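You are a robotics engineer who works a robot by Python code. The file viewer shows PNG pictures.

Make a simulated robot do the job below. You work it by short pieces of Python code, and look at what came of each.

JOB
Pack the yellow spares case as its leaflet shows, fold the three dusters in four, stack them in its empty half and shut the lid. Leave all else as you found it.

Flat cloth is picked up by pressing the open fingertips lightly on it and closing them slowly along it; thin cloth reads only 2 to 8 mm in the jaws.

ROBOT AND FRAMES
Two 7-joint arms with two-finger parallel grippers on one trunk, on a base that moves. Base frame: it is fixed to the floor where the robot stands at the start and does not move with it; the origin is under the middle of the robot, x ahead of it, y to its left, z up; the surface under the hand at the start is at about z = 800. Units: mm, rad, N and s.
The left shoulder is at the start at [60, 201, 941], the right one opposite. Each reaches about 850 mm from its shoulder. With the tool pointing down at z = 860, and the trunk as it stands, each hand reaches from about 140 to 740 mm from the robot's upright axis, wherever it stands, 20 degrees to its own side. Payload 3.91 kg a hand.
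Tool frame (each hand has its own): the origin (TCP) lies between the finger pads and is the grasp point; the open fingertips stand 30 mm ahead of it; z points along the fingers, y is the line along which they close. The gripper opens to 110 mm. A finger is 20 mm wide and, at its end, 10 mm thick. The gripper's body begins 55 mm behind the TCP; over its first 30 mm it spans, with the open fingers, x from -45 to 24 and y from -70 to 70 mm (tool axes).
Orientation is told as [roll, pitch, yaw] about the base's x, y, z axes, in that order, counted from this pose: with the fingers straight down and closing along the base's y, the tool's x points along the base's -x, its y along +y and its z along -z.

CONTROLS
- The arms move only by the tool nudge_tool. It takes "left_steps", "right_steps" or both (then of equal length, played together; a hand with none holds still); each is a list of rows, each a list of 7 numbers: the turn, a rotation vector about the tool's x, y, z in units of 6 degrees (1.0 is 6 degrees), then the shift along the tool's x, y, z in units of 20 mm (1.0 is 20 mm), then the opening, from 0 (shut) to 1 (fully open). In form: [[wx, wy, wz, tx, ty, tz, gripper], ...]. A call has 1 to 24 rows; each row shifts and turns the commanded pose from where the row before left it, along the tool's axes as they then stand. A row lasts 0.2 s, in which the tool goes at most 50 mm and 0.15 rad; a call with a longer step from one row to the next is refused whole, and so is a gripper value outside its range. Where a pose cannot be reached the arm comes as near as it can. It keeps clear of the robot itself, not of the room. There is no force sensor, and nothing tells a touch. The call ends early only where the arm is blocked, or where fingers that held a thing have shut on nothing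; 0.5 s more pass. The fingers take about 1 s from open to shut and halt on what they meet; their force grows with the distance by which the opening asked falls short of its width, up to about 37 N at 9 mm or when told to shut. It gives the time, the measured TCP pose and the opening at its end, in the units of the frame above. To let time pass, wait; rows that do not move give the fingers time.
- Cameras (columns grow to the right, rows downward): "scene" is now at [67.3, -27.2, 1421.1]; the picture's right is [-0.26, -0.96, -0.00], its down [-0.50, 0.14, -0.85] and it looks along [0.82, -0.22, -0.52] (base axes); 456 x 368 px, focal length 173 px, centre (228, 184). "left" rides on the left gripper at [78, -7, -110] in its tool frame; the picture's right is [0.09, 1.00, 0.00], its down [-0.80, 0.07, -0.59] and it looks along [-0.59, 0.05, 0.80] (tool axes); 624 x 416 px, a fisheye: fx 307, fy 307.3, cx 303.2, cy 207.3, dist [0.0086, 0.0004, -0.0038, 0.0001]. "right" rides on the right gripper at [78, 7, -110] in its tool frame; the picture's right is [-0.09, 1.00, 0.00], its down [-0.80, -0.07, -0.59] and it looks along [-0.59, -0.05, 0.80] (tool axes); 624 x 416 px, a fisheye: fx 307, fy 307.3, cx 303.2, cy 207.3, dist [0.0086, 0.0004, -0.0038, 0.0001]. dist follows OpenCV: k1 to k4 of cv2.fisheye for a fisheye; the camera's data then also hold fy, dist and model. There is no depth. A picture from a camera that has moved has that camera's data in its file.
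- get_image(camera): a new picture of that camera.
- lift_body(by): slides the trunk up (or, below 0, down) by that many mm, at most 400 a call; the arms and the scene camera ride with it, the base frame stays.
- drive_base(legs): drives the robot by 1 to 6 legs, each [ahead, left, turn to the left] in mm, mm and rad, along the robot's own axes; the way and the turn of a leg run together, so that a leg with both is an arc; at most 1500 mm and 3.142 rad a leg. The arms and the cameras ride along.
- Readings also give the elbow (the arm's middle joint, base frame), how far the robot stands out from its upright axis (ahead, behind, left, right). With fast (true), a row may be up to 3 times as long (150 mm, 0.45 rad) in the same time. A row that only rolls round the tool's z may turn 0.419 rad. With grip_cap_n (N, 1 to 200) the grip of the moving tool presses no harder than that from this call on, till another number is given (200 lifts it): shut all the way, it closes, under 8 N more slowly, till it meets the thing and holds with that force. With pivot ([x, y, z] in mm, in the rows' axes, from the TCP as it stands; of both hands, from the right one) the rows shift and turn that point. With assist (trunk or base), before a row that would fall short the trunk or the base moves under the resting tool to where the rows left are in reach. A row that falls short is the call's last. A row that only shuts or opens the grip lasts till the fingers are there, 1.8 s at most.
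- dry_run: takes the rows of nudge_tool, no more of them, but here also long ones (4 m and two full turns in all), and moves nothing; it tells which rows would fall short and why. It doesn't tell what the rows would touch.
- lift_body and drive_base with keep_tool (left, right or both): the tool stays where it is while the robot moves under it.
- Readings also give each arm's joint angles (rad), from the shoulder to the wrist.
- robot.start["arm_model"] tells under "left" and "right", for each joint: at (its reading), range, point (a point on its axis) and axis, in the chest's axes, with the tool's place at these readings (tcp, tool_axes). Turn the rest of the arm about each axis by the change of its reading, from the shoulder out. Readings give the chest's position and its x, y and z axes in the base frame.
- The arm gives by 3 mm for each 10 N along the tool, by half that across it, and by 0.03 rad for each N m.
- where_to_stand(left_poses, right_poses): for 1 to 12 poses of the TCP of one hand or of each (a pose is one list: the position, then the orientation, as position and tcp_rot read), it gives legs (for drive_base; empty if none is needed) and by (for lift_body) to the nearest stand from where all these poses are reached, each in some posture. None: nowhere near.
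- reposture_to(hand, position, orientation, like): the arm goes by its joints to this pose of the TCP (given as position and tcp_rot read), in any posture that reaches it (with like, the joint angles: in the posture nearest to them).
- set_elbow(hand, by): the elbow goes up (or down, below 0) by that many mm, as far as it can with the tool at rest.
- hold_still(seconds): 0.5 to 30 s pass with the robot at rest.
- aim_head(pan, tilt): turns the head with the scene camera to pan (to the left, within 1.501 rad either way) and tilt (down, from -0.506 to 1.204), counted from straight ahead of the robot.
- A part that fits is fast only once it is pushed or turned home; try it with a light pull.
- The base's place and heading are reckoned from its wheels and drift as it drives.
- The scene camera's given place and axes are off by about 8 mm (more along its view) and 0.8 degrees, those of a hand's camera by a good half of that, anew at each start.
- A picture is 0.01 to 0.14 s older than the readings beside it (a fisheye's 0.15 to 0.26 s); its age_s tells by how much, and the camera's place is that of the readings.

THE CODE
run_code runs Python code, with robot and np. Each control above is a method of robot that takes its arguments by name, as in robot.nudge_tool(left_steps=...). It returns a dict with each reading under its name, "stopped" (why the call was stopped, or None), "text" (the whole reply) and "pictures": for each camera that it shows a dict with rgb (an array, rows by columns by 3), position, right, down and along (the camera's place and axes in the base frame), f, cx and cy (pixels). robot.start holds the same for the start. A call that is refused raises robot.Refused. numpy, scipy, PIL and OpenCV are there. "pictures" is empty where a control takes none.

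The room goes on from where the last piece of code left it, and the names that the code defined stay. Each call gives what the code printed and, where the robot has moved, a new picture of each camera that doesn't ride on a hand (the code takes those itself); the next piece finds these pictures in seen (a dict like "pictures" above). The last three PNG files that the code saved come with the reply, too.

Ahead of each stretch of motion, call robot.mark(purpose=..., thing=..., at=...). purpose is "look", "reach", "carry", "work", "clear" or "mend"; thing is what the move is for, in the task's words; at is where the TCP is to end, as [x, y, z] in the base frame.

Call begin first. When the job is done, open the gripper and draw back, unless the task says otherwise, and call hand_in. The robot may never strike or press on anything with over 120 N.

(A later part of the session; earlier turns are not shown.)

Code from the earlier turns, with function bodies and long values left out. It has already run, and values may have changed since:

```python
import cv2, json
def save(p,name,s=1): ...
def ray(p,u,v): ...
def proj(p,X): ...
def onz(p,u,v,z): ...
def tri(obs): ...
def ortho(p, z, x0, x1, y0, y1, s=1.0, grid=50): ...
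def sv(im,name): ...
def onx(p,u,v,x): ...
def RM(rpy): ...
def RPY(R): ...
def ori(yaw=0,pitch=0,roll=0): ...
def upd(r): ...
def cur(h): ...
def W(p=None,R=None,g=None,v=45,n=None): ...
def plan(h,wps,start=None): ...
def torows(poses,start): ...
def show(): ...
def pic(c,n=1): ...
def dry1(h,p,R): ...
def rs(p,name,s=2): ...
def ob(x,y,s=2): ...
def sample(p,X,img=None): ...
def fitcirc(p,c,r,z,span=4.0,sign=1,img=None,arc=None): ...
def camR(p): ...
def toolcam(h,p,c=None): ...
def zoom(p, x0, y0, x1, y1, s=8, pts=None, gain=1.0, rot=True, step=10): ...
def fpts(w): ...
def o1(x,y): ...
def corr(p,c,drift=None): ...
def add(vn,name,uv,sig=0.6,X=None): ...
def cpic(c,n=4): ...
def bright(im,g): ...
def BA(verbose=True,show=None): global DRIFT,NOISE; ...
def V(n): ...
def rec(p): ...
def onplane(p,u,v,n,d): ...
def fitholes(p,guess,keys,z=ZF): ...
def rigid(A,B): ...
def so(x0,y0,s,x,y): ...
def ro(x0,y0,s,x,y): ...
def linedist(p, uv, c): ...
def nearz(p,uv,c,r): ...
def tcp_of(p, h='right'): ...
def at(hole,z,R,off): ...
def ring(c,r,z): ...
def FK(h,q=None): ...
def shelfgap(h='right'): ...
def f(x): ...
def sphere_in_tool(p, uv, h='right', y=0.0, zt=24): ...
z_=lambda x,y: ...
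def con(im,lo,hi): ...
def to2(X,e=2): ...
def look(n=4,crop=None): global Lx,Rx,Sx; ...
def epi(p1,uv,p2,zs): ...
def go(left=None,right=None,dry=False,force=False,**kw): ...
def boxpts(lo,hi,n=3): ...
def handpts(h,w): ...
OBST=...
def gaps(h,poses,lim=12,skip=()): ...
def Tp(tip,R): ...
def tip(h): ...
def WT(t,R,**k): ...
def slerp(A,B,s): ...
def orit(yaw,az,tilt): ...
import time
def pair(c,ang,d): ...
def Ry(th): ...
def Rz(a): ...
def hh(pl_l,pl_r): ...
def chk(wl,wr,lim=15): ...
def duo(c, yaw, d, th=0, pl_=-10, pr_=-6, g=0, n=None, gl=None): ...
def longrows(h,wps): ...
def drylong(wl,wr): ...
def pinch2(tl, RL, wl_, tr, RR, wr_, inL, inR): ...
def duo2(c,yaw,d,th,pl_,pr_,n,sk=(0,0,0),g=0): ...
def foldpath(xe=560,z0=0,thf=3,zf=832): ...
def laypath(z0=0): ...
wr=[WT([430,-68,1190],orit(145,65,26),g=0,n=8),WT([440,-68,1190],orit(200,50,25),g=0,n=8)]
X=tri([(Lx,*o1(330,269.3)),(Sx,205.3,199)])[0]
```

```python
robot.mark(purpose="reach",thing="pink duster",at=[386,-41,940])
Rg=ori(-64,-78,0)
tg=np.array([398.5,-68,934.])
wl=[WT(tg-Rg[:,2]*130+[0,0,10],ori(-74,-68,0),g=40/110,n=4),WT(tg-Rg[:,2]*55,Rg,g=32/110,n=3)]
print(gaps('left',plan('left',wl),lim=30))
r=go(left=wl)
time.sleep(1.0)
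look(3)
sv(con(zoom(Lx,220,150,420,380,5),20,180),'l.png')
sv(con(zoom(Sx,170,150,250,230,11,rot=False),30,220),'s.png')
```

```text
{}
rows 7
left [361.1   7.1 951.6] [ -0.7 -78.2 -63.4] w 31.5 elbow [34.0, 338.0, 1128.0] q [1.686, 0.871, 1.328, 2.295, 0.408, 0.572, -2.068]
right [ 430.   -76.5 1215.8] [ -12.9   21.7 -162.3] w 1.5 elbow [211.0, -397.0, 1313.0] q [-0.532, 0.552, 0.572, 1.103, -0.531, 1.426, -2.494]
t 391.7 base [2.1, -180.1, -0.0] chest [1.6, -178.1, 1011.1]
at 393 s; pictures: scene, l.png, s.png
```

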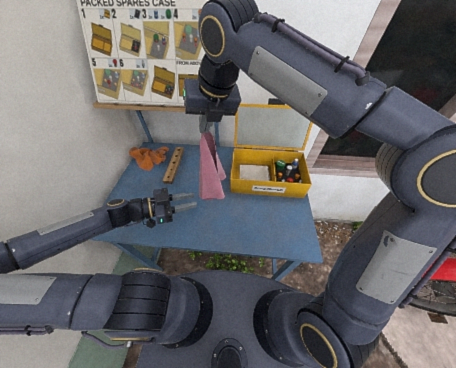

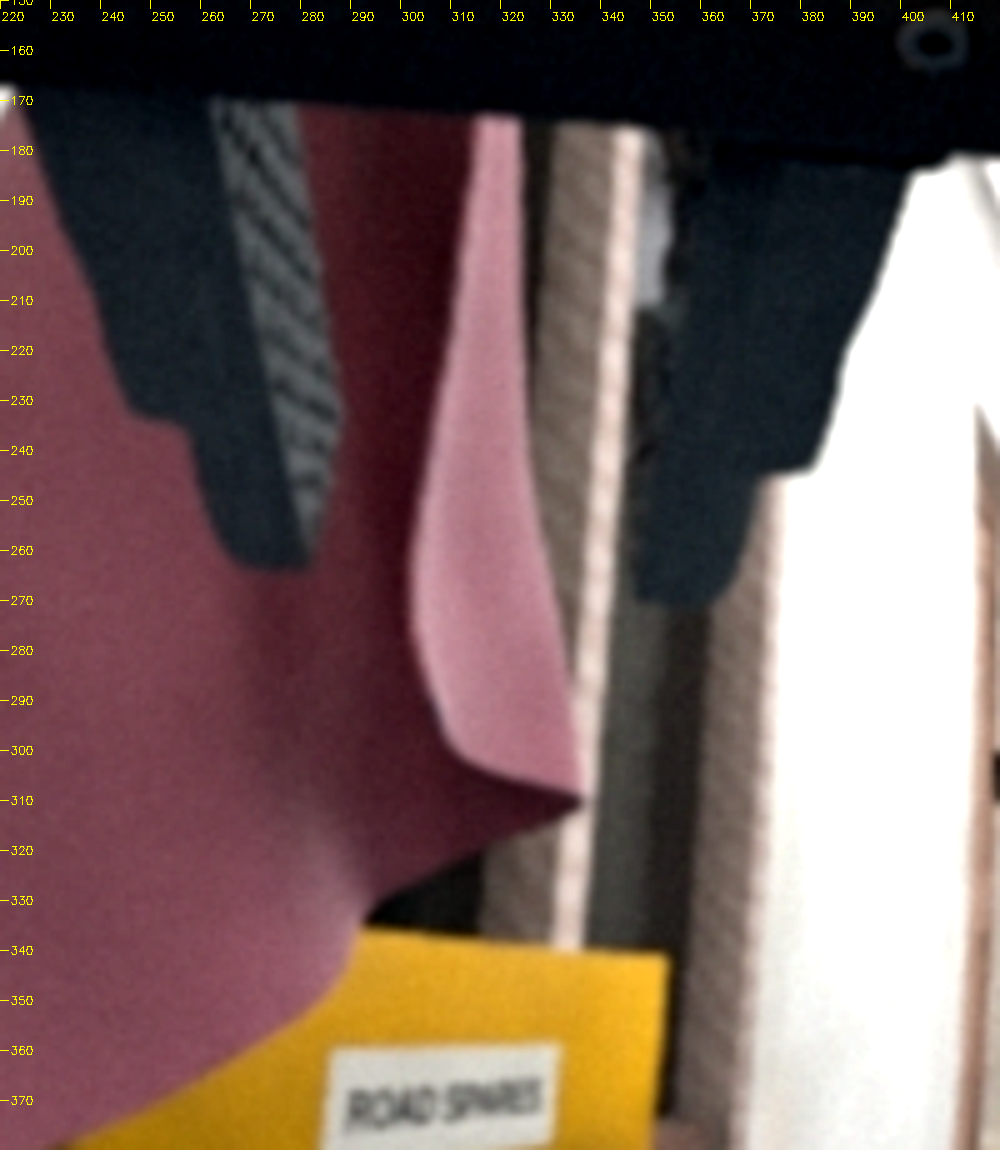

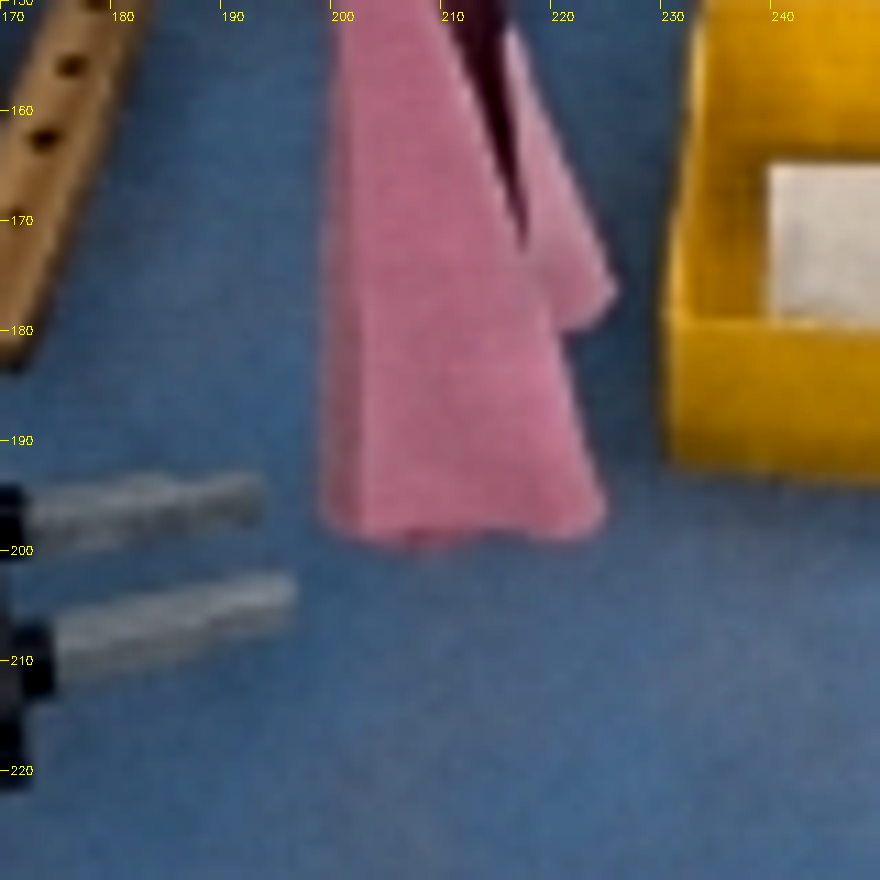

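```python
X,e=tri([(Lx,*o1(309.5,300.5)),(Sx,203,198.5)]); print(X,e)
zf=Rg[:,2]; hf=np.array([zf[0],zf[1],0]); hf/=np.linalg.norm(hf)
yy=Rg[:,1]
tg=X+hf*17+[0,0,7]
print(np.round(tg,1), 'lateral from line',np.round((X-tip('left'))@yy,1))
if max(e)<3 and abs((X-tip('left'))@yy)<10:
    wl=[WT(tg-zf*22,Rg,g=32/110,n=1),WT(tg,Rg,g=32/110,n=2),WT(tg-yy*1,Rg,g=18/110,n=1),WT(tg-yy*2,Rg,g=0,n=3)]
    r=go(left=wl,cmd=True)
    look(3)
    sv(con(zoom(Lx,220,150,420,380,5),20,180),'l.png')
    sv(con(zoom(Sx,170,150,250,230,11,rot=False),30,220),'s.png')
```

```text
[391.9 -43.  923.4] [2.0, 2.0]
[399.4 -58.3 930.4] lateral from line 5.8
rows 7
left [384.3 -32.5 936.2] [ -0.7 -77.8 -63.5] w 0.0 elbow [87.0, 348.0, 1096.0] q [1.489, 0.967, 1.257, 2.299, 0.407, 0.377, -2.073]
right [ 430.   -76.6 1215.8] [ -12.9   21.7 -162.3] w 1.5 elbow [211.0, -397.0, 1313.0] q [-0.534, 0.552, 0.572, 1.103, -0.531, 1.426, -2.494]
t 394.9 base [2.1, -180.1, -0.0] chest [1.7, -178.3, 1011.1]
at 395 s; pictures: scene, l.png, s.png
```

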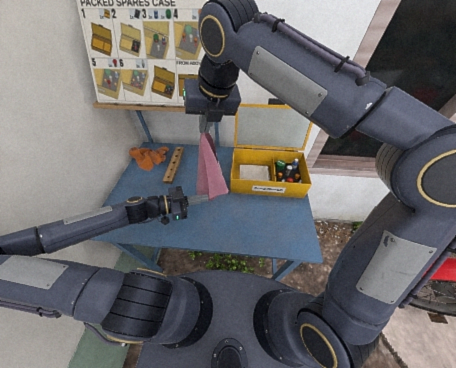

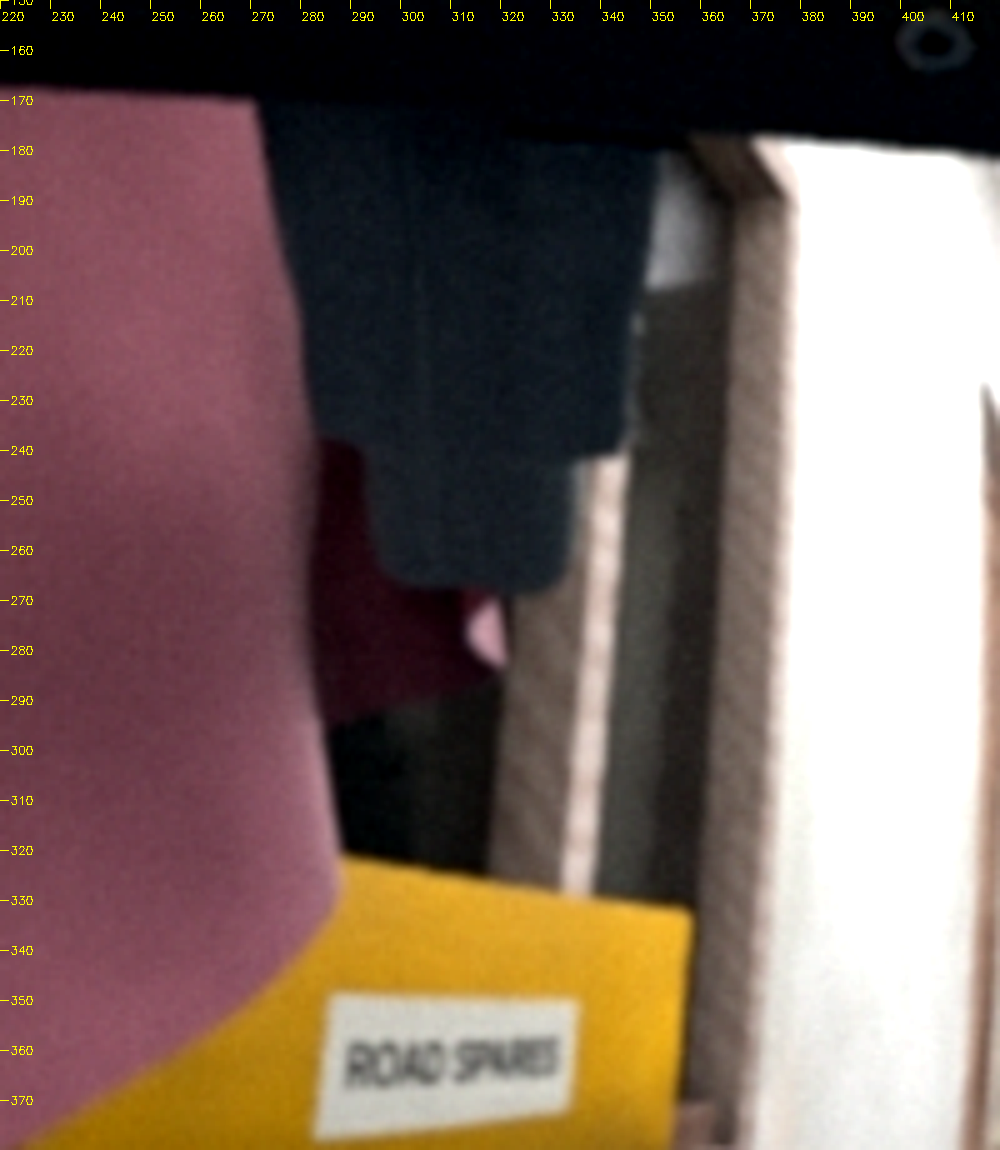

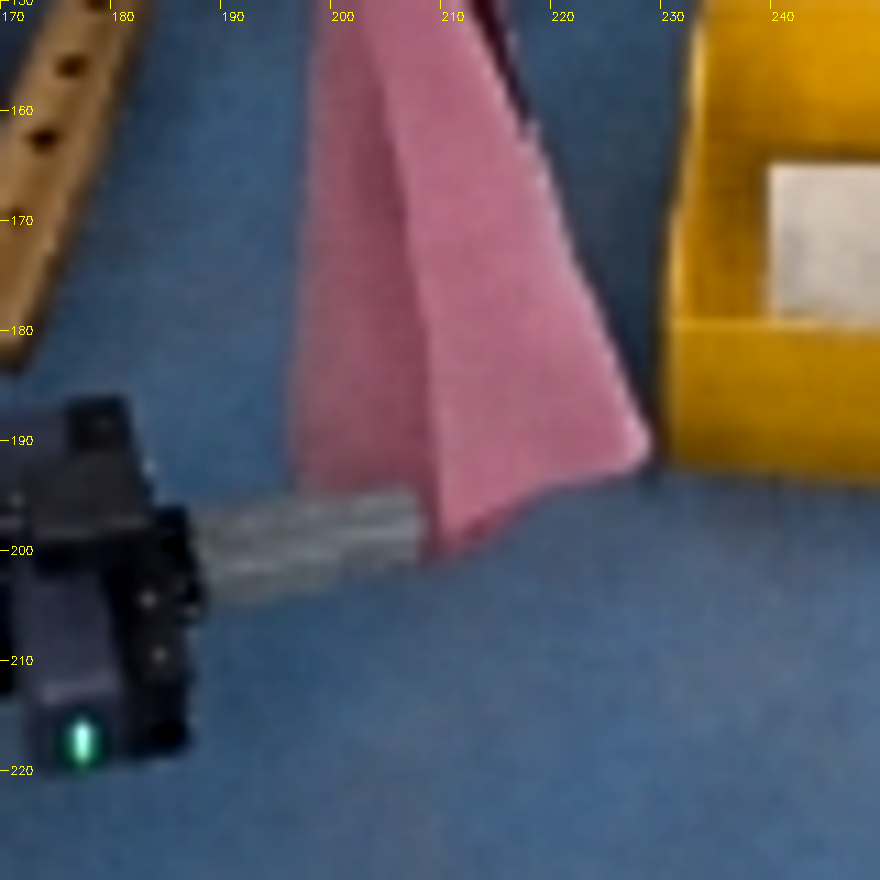

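```python
ims=[];ims2=[]
for i in range(6):
    p=cpic('scene',1); ims.append(np.array(zoom(p,192,170,234,210,5,rot=False)))
    p2=cpic('left',1); ims2.append(np.array(zoom(p2,280,240,350,340,3)))
    time.sleep(0.25)
sv(np.hstack(ims),'z.png'); sv(np.hstack(ims2),'z2.png')
look(3); sv(con(zoom(Rx,220,200,380,350,6),30,220),'r.png')
```

```text
at 396 s; pictures: z.png, z2.png, r.png
```

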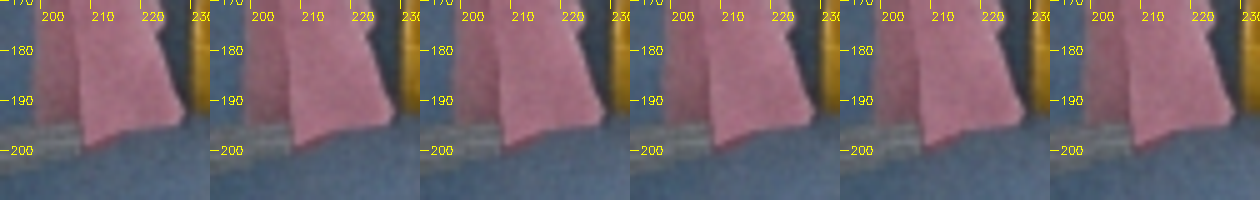

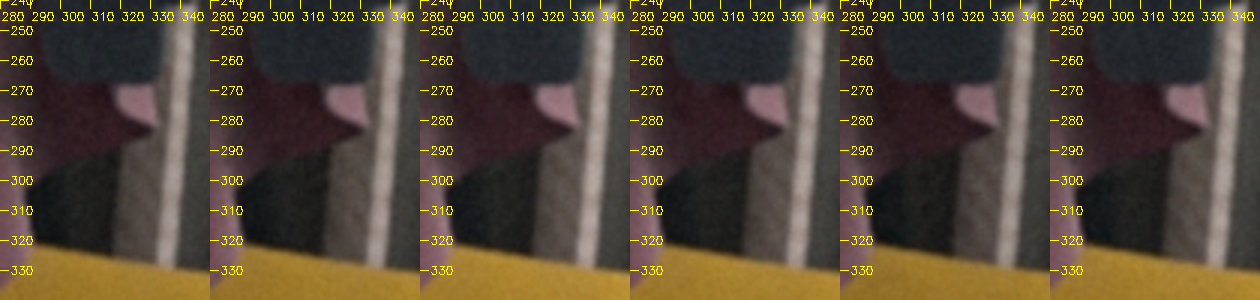

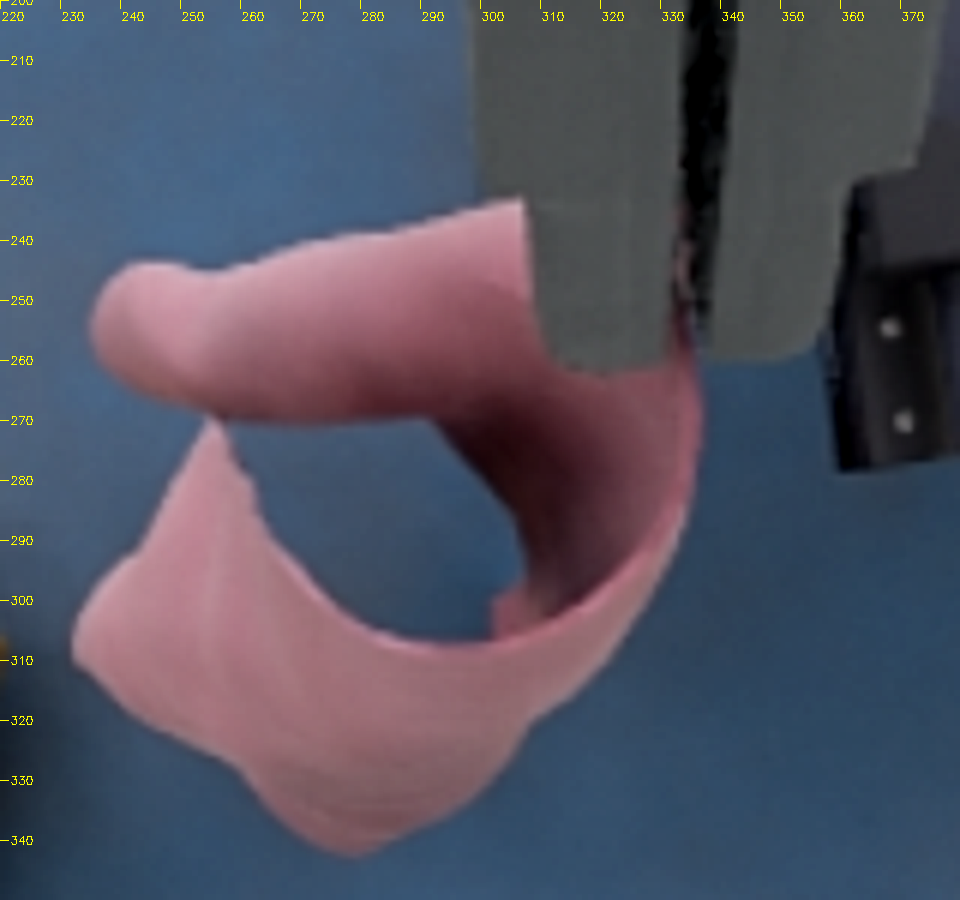

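```python
X,e=tri([(Lx,*o1(319,275)),(Sx,208.7,200)]); print(X,e, np.round(Rg.T@(X-tip('left')),1))
t=tip('left')
wl=[WT(t-zf*5-yy*4,Rg,g=22/110,n=2),WT(t-zf*5-yy*6,Rg,g=22/110,n=2),WT(t+zf*20-yy*6+[0,0,2],Rg,g=22/110,n=3)]
r=go(left=wl)
time.sleep(0.7)
look(3)
sv(con(zoom(Lx,250,170,400,340,6),20,180),'l.png')
sv(con(zoom(Sx,180,165,240,225,14,rot=False),30,220),'s.png')
```

```text
[395.6 -61.6 916.4] [1.7, 1.7] [12.8 -2.5  4.5]
rows 7
left [387.  -53.  934.1] [  0.8 -78.  -64.5] w 22.0 elbow [105.0, 350.0, 1080.0] q [1.428, 1.021, 1.253, 2.325, 0.407, 0.269, -2.082]
right [ 429.9  -76.6 1215.8] [ -12.9   21.7 -162.3] w 1.5 elbow [211.0, -397.0, 1313.0] q [-0.534, 0.552, 0.572, 1.103, -0.531, 1.426, -2.494]
t 398.1 base [2.1, -180.1, -0.0] chest [1.8, -178.3, 1011.1]
at 399 s; pictures: scene, l.png, s.png
```

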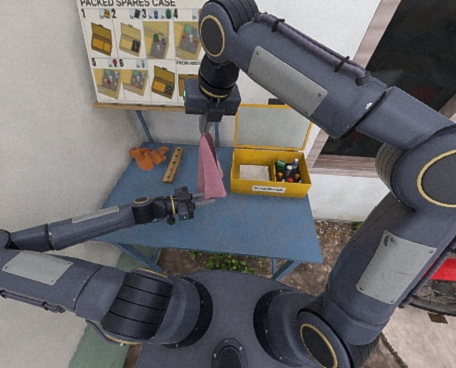

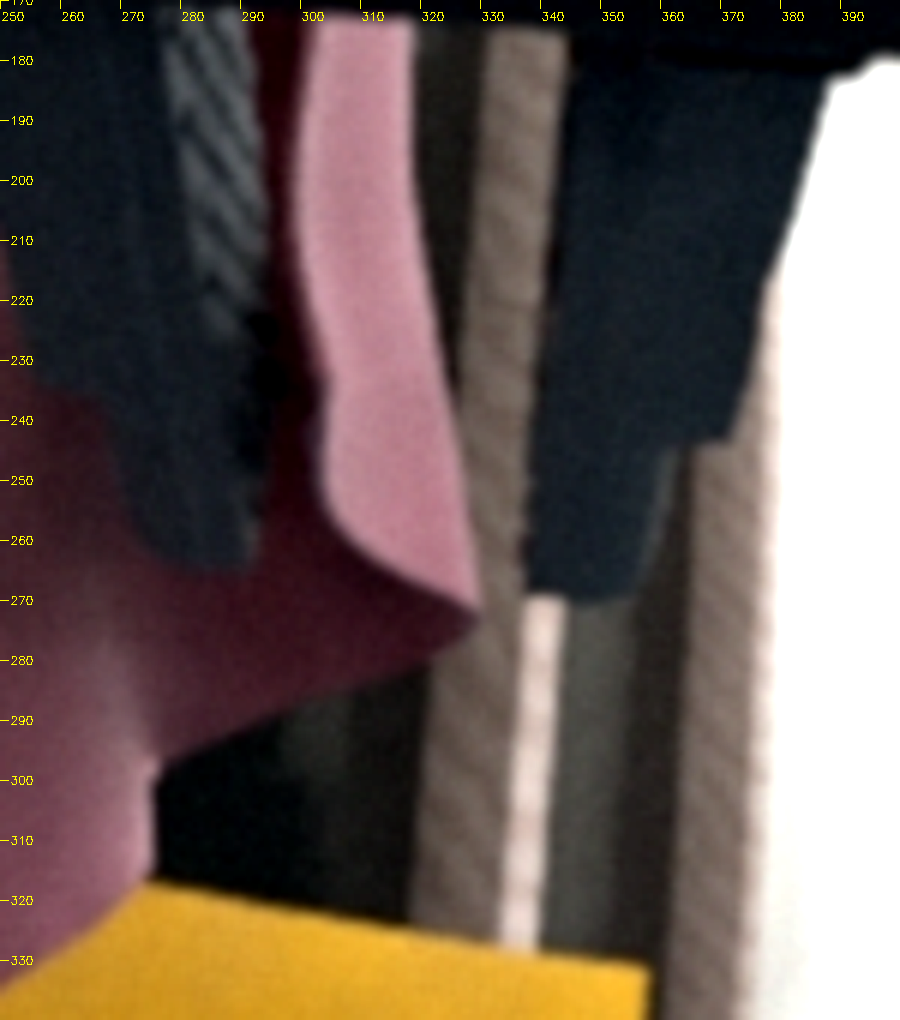

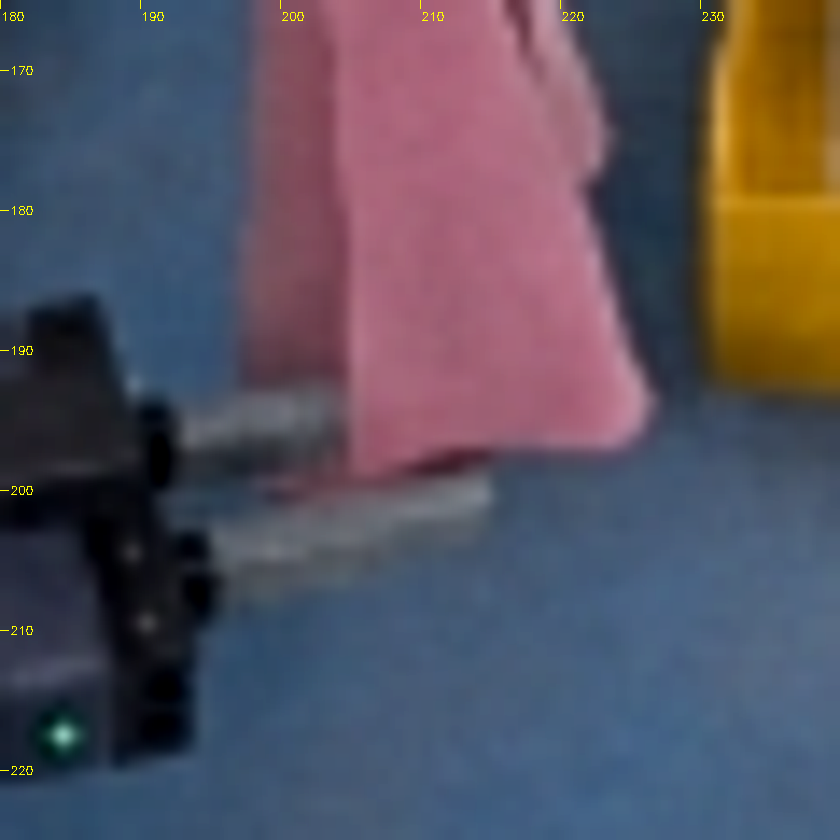

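```python
t=tip('left')
r=go(left=[WT(t-zf*5+yy*1,Rg,g=22/110,n=1),WT(t-zf*6+yy*2,Rg,g=0,n=1),WT(t-zf*6+yy*2,Rg,g=0,n=3)])
look(3)
sv(con(zoom(Lx,250,170,400,340,6),20,180),'l.png')
sv(con(zoom(Sx,180,165,240,225,14,rot=False),30,220),'s.png')
print(np.round(tip('left'),1),np.round(tip('right'),1),np.linalg.norm(tip('left')-tip('right')))
```

```text
rows 5
left [386.7 -46.8 935.6] [  0.5 -78.  -64.7] w 1.9 elbow [100.0, 349.0, 1086.0] q [1.443, 1.002, 1.255, 2.313, 0.403, 0.311, -2.073]
right [ 430.   -76.6 1215.8] [ -12.9   21.7 -162.3] w 1.5 elbow [211.0, -397.0, 1313.0] q [-0.534, 0.552, 0.572, 1.103, -0.531, 1.426, -2.494]
t 399.8 base [2.1, -180.1, -0.0] chest [1.8, -178.3, 1011.1]
[399.5 -73.2 929.4] [ 438.3  -66.9 1188.6] 262.23913313834464
at 400 s; pictures: scene, l.png, s.png
```

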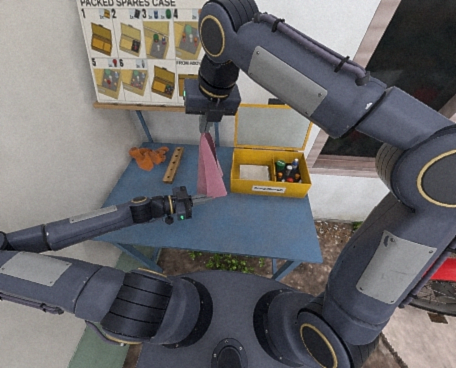

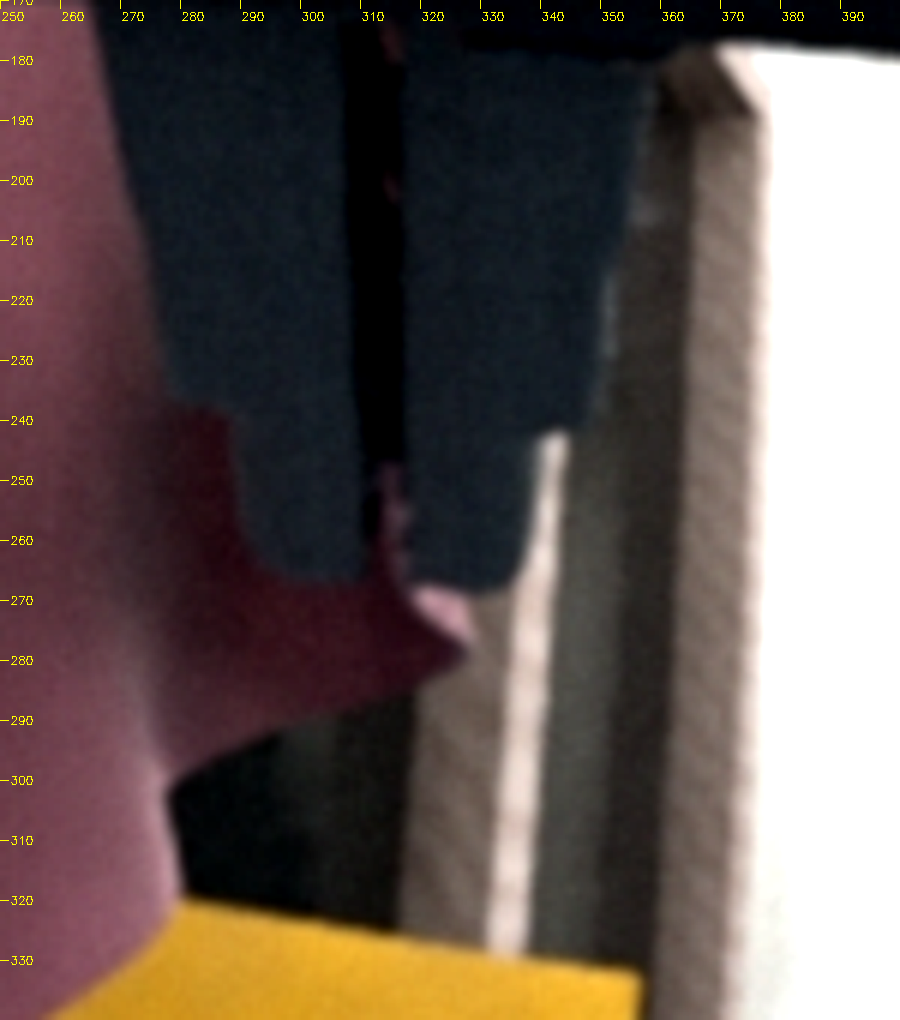

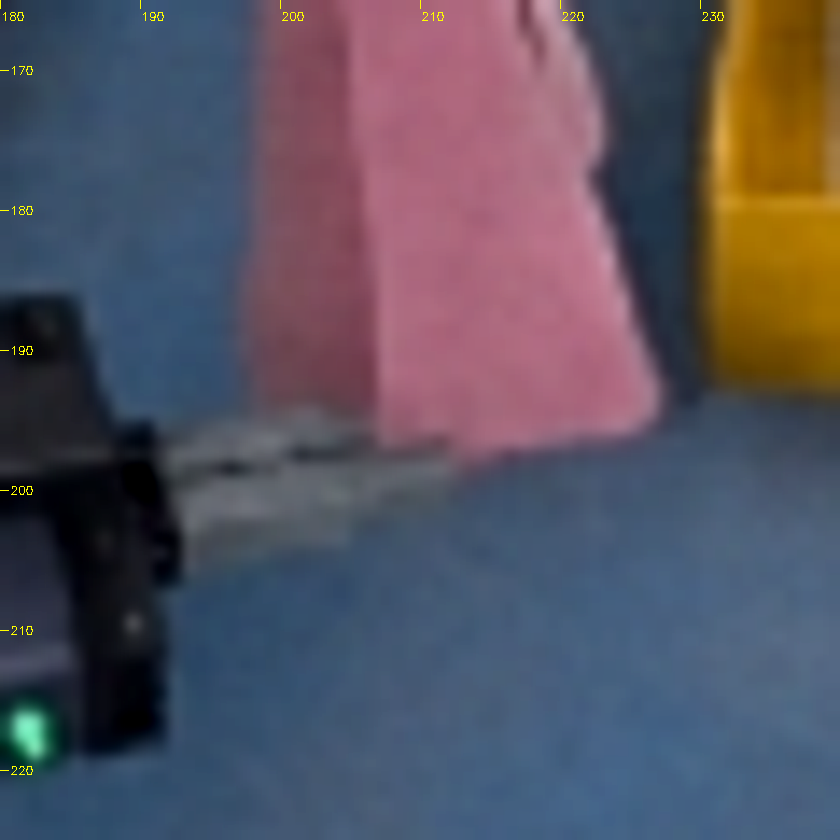

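```python
import inspect
show()
```

```text
left [386.7 -46.8 935.6] [  0.5 -78.  -64.7] w 1.9 elbow [100.0, 349.0, 1086.0] q [1.443, 1.002, 1.255, 2.313, 0.403, 0.311, -2.073]
right [ 430.   -76.6 1215.8] [ -12.9   21.7 -162.3] w 1.5 elbow [211.0, -397.0, 1313.0] q [-0.534, 0.552, 0.572, 1.103, -0.531, 1.426, -2.494]
t 399.8 base [2.1, -180.1, -0.0] chest [1.8, -178.3, 1011.1]
at 400 s; pictures: none, as the robot has not moved
```

```python
print(OBST)
look(3)
sv(zoom(Sx,0,0,456,368,3,rot=False,step=20),'s.png'); rs(Lx,'l.png'); rs(Rx,'r.png')
```

```text
{'caseF': ([518, -468, 800], [523, -134, 899]), 'caseL': ([518, -139, 800], [716, -134, 899]), 'caseR': ([518, -469, 800], [716, -464, 899]), 'caseB': ([711, -469, 800], [716, -134, 899]), 'div': ([518, -335, 800], [716, -330, 858]), 'shelf': ([638, -62, 1122], [860, 398, 1142]), 'brkR': ([650, -45, 1105], [860, -15, 1122]), 'brkL': ([650, 345, 1105], [860, 385, 1122]), 'wall': ([-500, 428, 0], [900, 600, 2000]), 'back': ([850, -900, 0], [950, 600, 2000]), 'rack': ([541, 149, 800], [800, 199, 824]), 'table': ([248, -488, 740], [850, 428, 799]), 'lid0': ([718.0, -470, 900], [732.0, -134, 928]), 'leaf0': ([640, -50, 1142], [860, 375, 1175]), 'lid1': ([724.5, -470, 928], [738.5, -134, 956]), 'leaf1': ([660, -50, 1175], [860, 375, 1208]), 'lid2': ([731.0, -470, 956], [745.0, -134, 984]), 'leaf2': ([680, -50, 1208], [860, 375, 1241]), 'lid3': ([737.5, -470, 984], [751.5, -134, 1012]), 'leaf3': ([700, -50, 1241], [860, 375, 1274]), 'lid4': ([744.0, -470, 1012], [758.0, -134, 1040]), 'leaf4': ([720, -50, 1274], [860, 375, 1307]), 'lid5': ([750.5, -470, 1040], [764.5, -134, 1068]), 'leaf5': ([740, -50, 1307], [860, 375, 1340]), 'lid6': ([757.0, -470, 1068], [771.0, -134, 1096]), 'leaf6': ([760, -50, 1340], [860, 375, 1373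]), 'lid7': ([763.5, -470, 1096], [777.5, -134, 1124]), 'leaf7': ([780, -50, 1373], [860, 375, 1406])}
at 400 s; pictures: s.png, l.png, r.png
```

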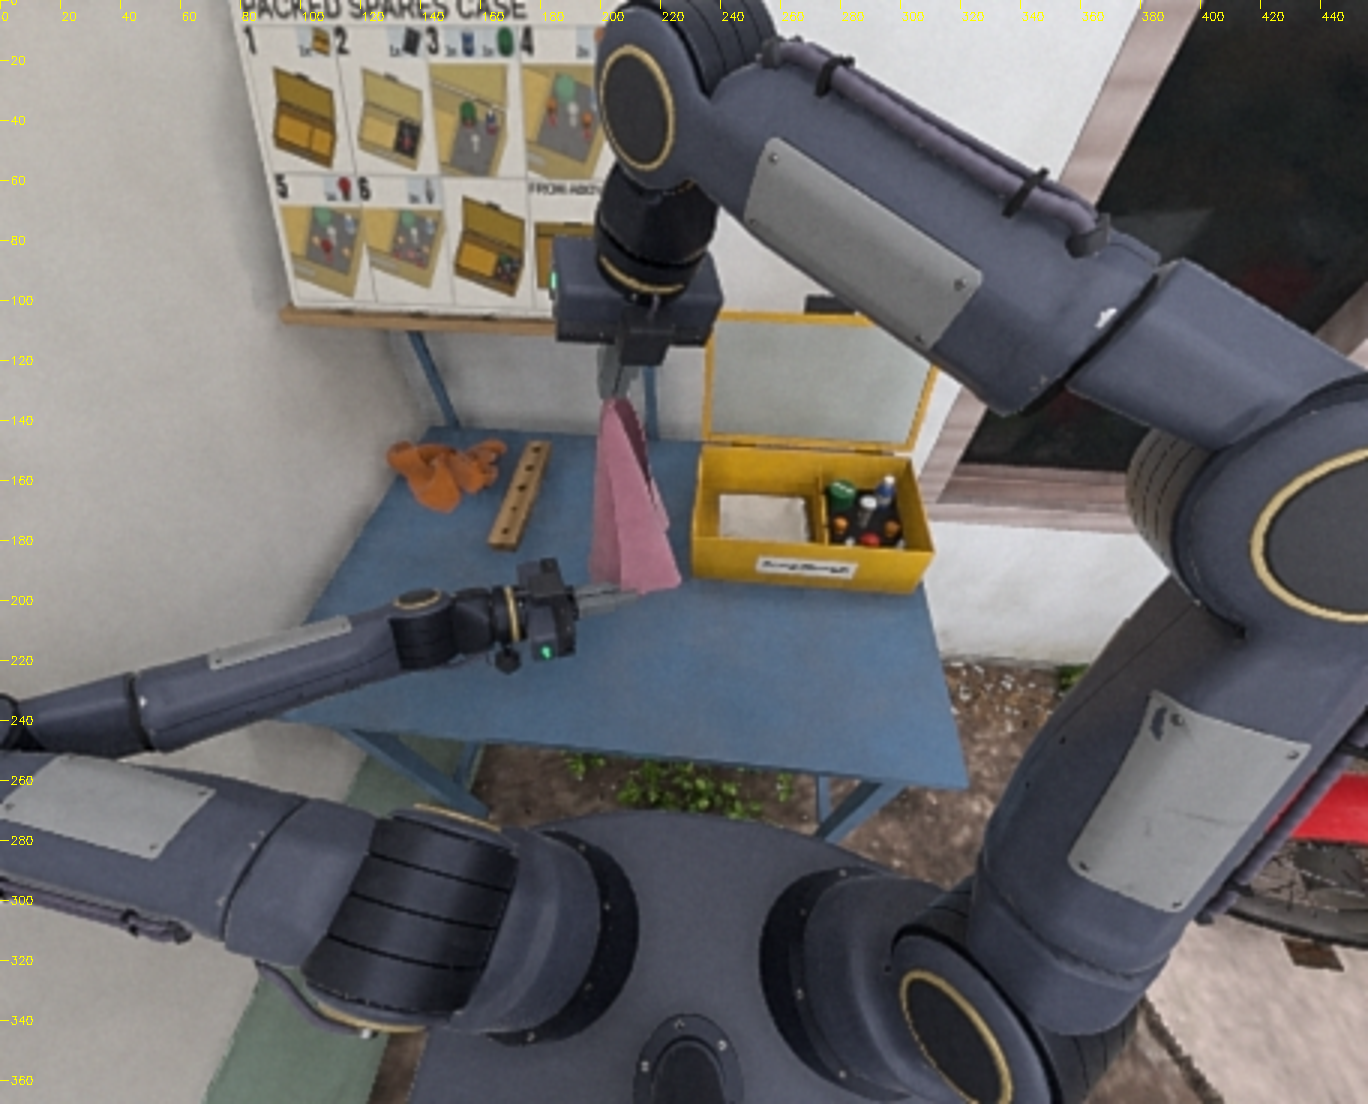

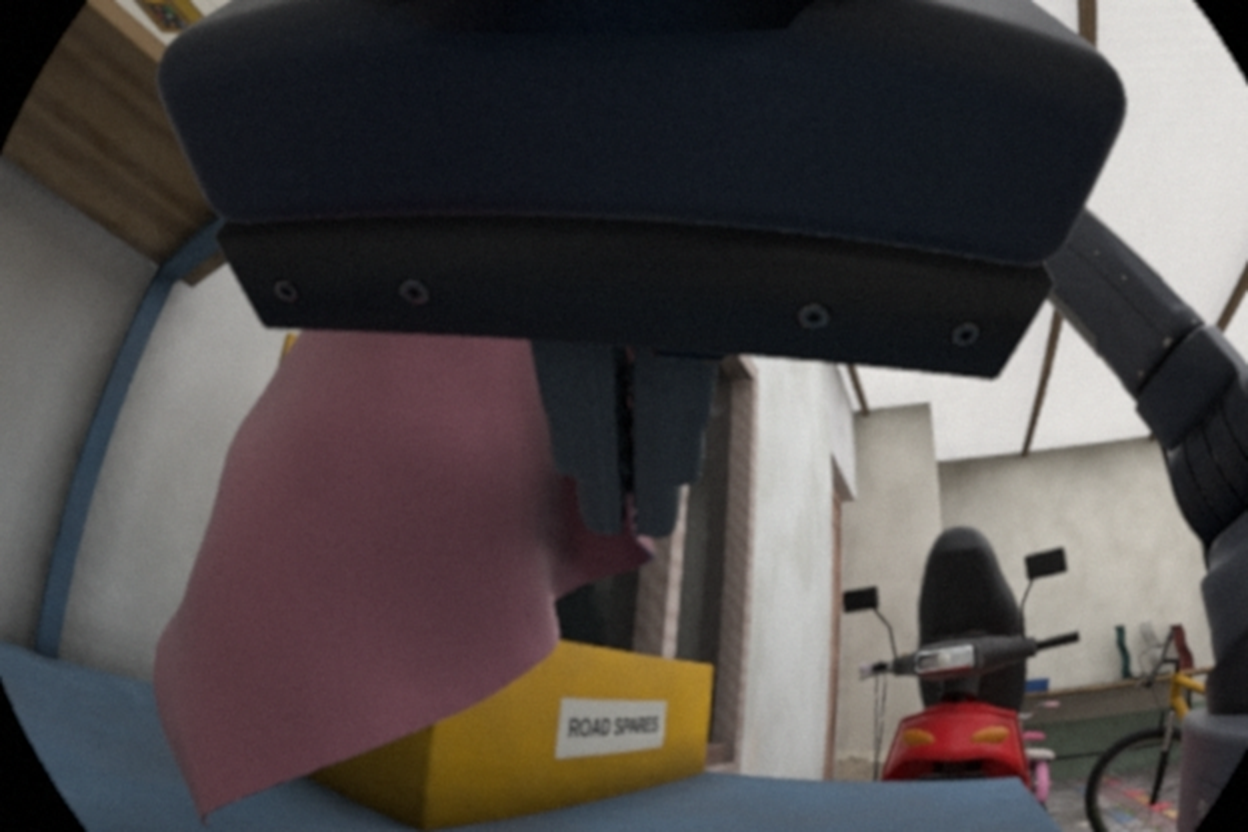

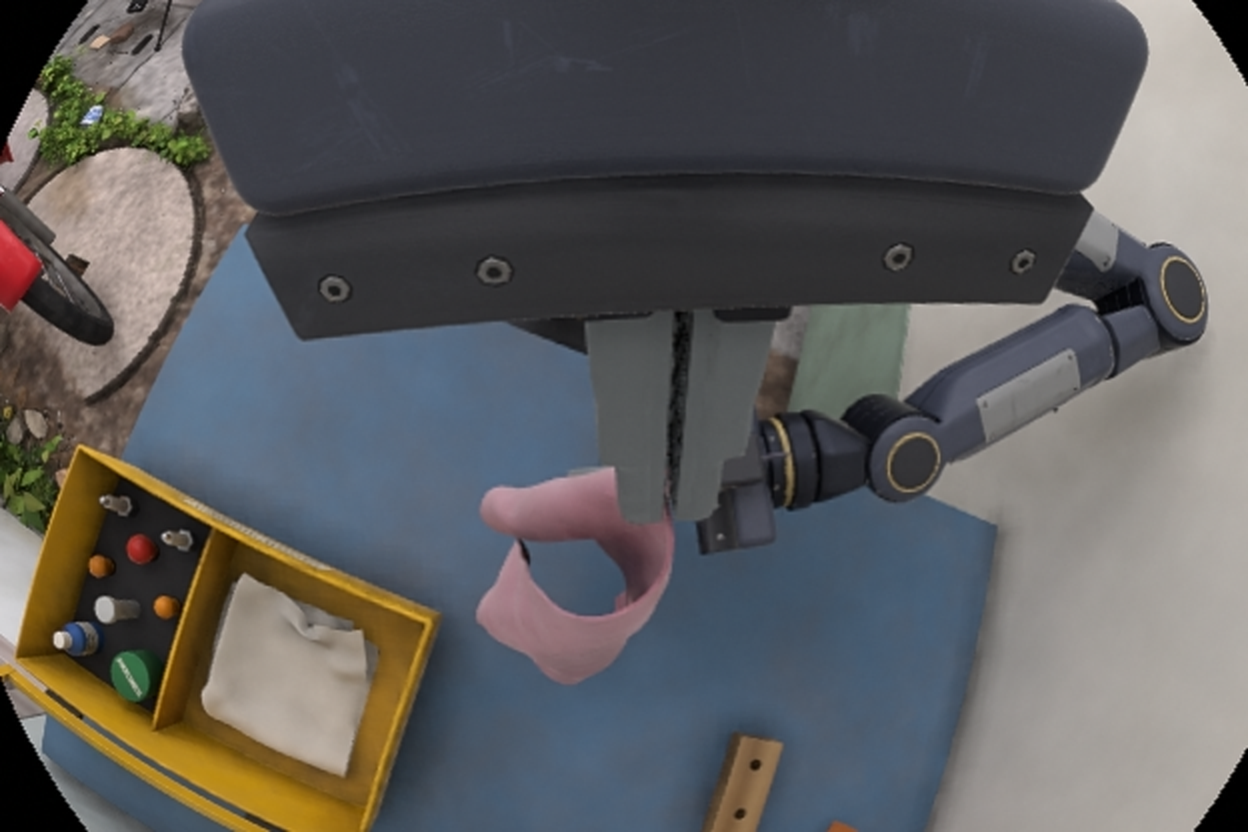

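```python
wl=[];wr=[]
for c,ang,d,dx,RLw,RRw,n in [((411,-48,1068),73,252,28,ori(-70,-66,0),orit(176,58,24),4),((399,-12,1084),50,250,16,ori(-78,-48,0),orit(146,70,23),4),((386,24,1098),25,249,6,ori(-85,-28,0),orit(116,80,21),4),((375,55,1100),0,249,0,ori(-90,-10,0),orit(90,90,20),4)]:
    a,b=pair(c,ang,d); a=a-[dx/2,0,0]; b=b+[dx/2,0,0]
    wl.append(WT(a,RLw,g=0,n=n)); wr.append(WT(b,RRw,g=0,n=n))
chk(wl,wr)
a,b=plan('left',wl),plan('right',wr)
print([round(float(np.linalg.norm((p+30*R[:,2])-(q+30*Q[:,2]))),0) for (p,R,g),(q,Q,k) in zip(a,b)])
go(left=wl,right=wr,dry=True)
```

```text
n 16 16 L {} R {} hands (203.7, 5)
[258.0, 255.0, 253.0, 254.0, 249.0, 247.0, 247.0, 251.0, 246.0, 244.0, 245.0, 249.0, 245.0, 243.0, 245.0, 249.0]
rows 16 every row is in reach
at 400 s; pictures: scene
```

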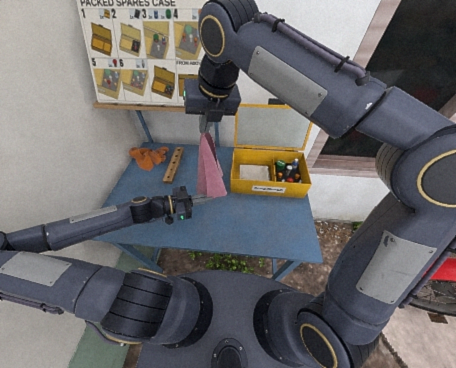

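```python
robot.mark(purpose='work',thing='pink duster',at=[375,180,1130])
go(left=wl,right=wr)
time.sleep(1.5)
look(3)
sv(zoom(Sx,100,90,300,260,6,rot=False,step=10),'s.png'); rs(Lx,'l.png'); rs(Rx,'r.png')
print(tip('left'),tip('right'))
```

```text
rows 16
left [ 375.2  186.6 1129.1] [ -0.3 -10.5 -89.6] w 1.9 elbow [68.0, 163.0, 1318.0] q [1.368, 0.084, 1.206, 1.433, -0.246, 1.651, -1.745]
right [ 375.1  -79.9 1128.3] [ -0.1 -19.8  89.9] w 1.5 elbow [186.0, -400.0, 1324.0] q [-0.614, 0.48, 0.283, 1.396, -0.138, 1.288, -0.67]
t 404.0 base [2.1, -180.1, -0.0] chest [1.6, -178.5, 1011.3]
[ 375.1  181.1 1099.6] [ 375.2  -69.7 1100.1]
at 406 s; pictures: scene, s.png, l.png, r.png
```

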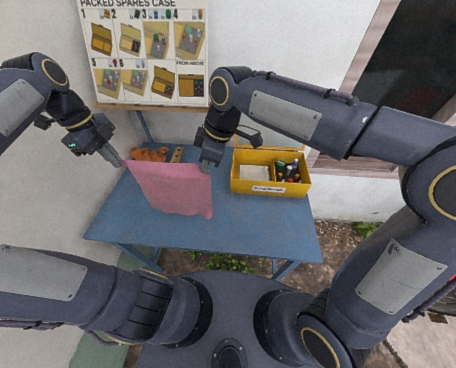

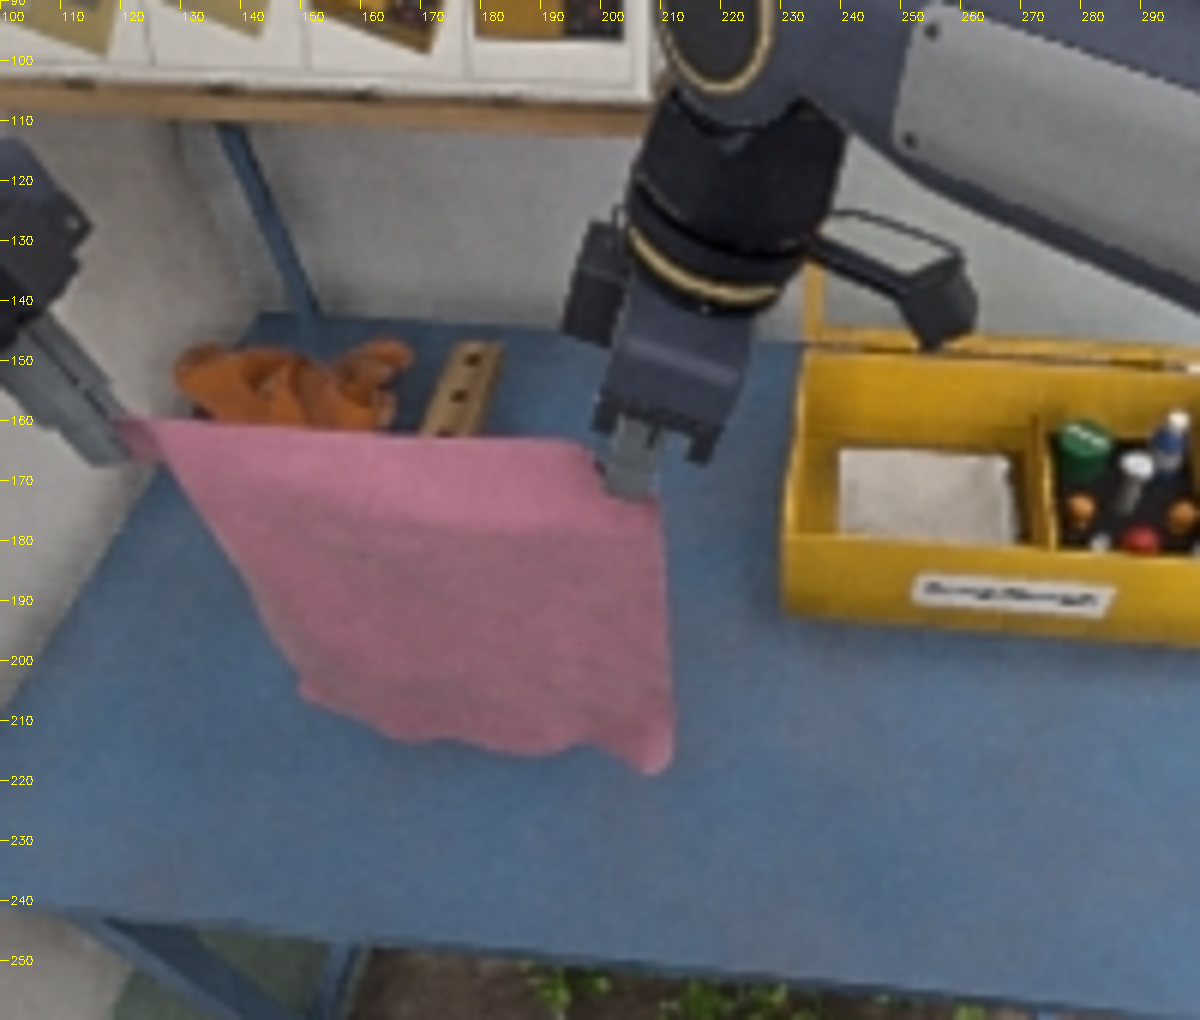

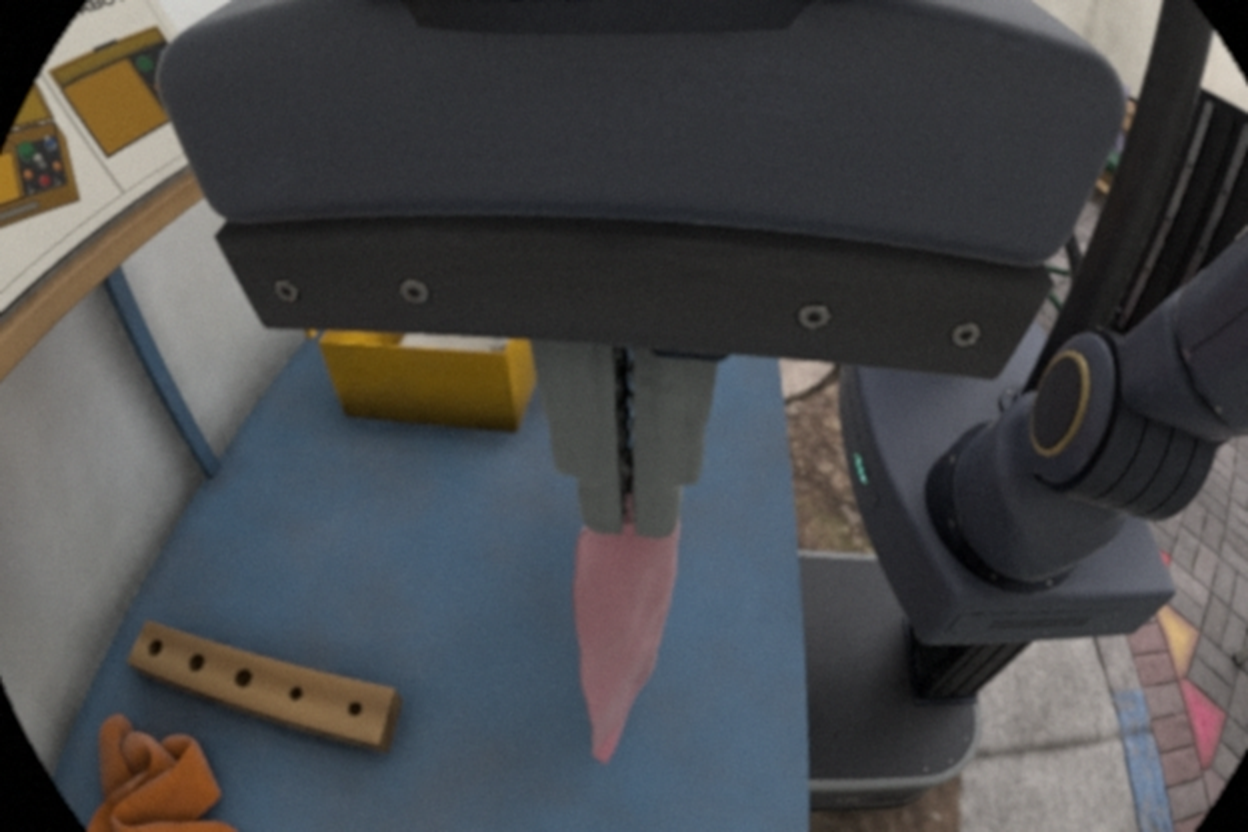

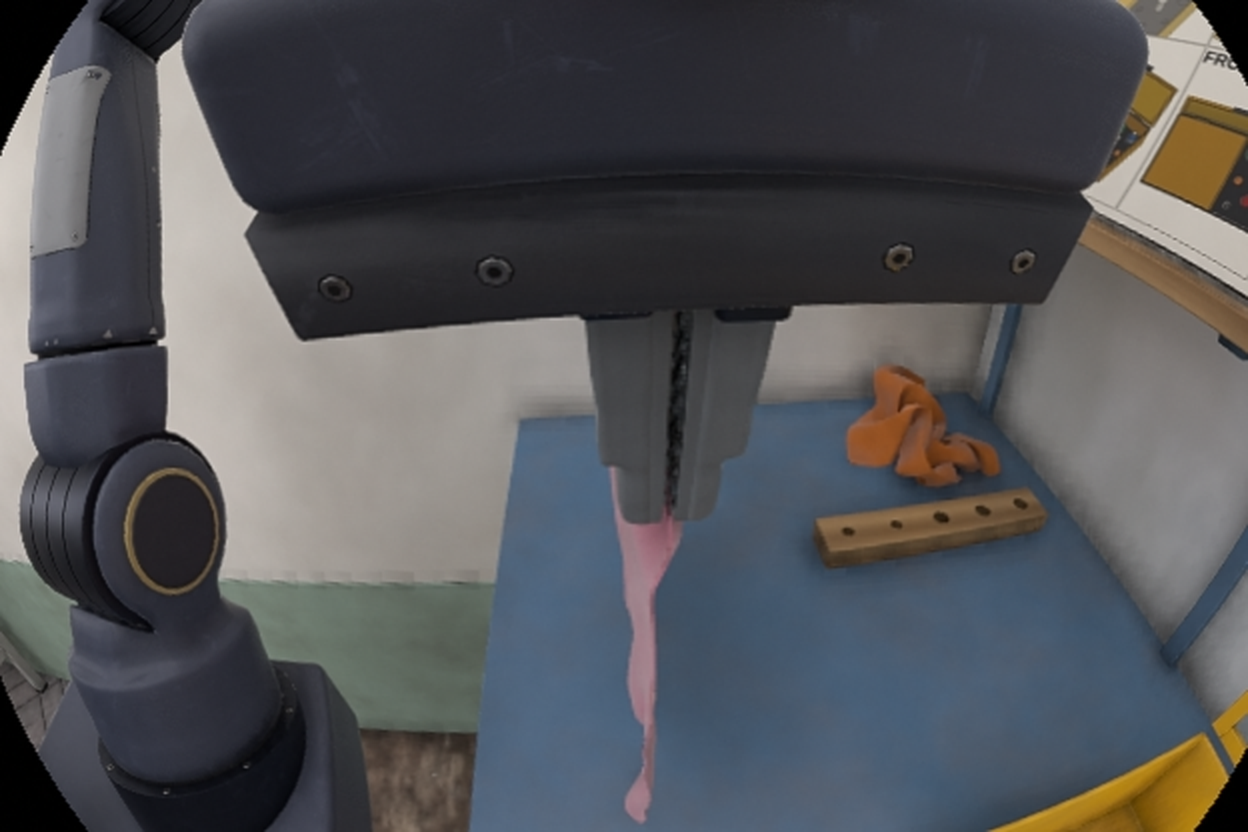

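```python
look(6)
def orthox(p,x,y0,y1,z0,z1,s=3,grid=20):
    zs=np.arange(z1,z0,-1/s); ys=np.arange(y1,y0,-1/s)
    Z,Y=np.meshgrid(zs,ys,indexing='ij')
    G=np.stack([np.full(Z.shape,float(x)),Y,Z],-1)
    uv=proj(p,G).astype(np.float32)
    im=np.ascontiguousarray(cv2.remap(p['rgb'],uv[...,0],uv[...,1],cv2.INTER_CUBIC)); ov=im.copy()
    for z in np.arange(np.ceil(z0/grid)*grid,z1,grid):
        r=int(round((z1-z)*s)); cv2.line(ov,(0,r),(im.shape[1],r),(255,255,255),1)
    for y in np.arange(np.ceil(y0/grid)*grid,y1,grid):
        c=int(round((y1-y)*s)); cv2.line(ov,(c,0),(c,im.shape[0]),(255,255,255),1)
    im=cv2.addWeighted(im,0.8,ov,0.2,0)
    for z in np.arange(np.ceil(z0/grid)*grid,z1,grid):
        r=int(round((z1-z)*s)); cv2.putText(im,str(int(z)),(2,r-2),cv2.FONT_HERSHEY_SIMPLEX,0.4,(255,255,0),1)
    for y in np.arange(np.ceil(y0/grid)*grid,y1,grid):
        c=int(round((y1-y)*s)); cv2.putText(im,str(int(y)),(c+2,12),cv2.FONT_HERSHEY_SIMPLEX,0.4,(255,255,0),1)
    return im
sv(orthox(Sx,375,-120,230,790,1150),'s.png')
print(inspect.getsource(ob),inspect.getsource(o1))
# lower right corner / lower left corner
print(tri([(Sx,208.5-.5,218.7-.5),(Rx,*ob(640,820))]))
print(tri([(Sx,150-.5,205.5-.5),(Lx,*ob(603,762))]))
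```

```text
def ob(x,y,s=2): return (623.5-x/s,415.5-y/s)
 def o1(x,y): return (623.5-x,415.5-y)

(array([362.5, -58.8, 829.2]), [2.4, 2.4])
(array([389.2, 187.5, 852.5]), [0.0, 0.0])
at 406 s; pictures: s.png
```

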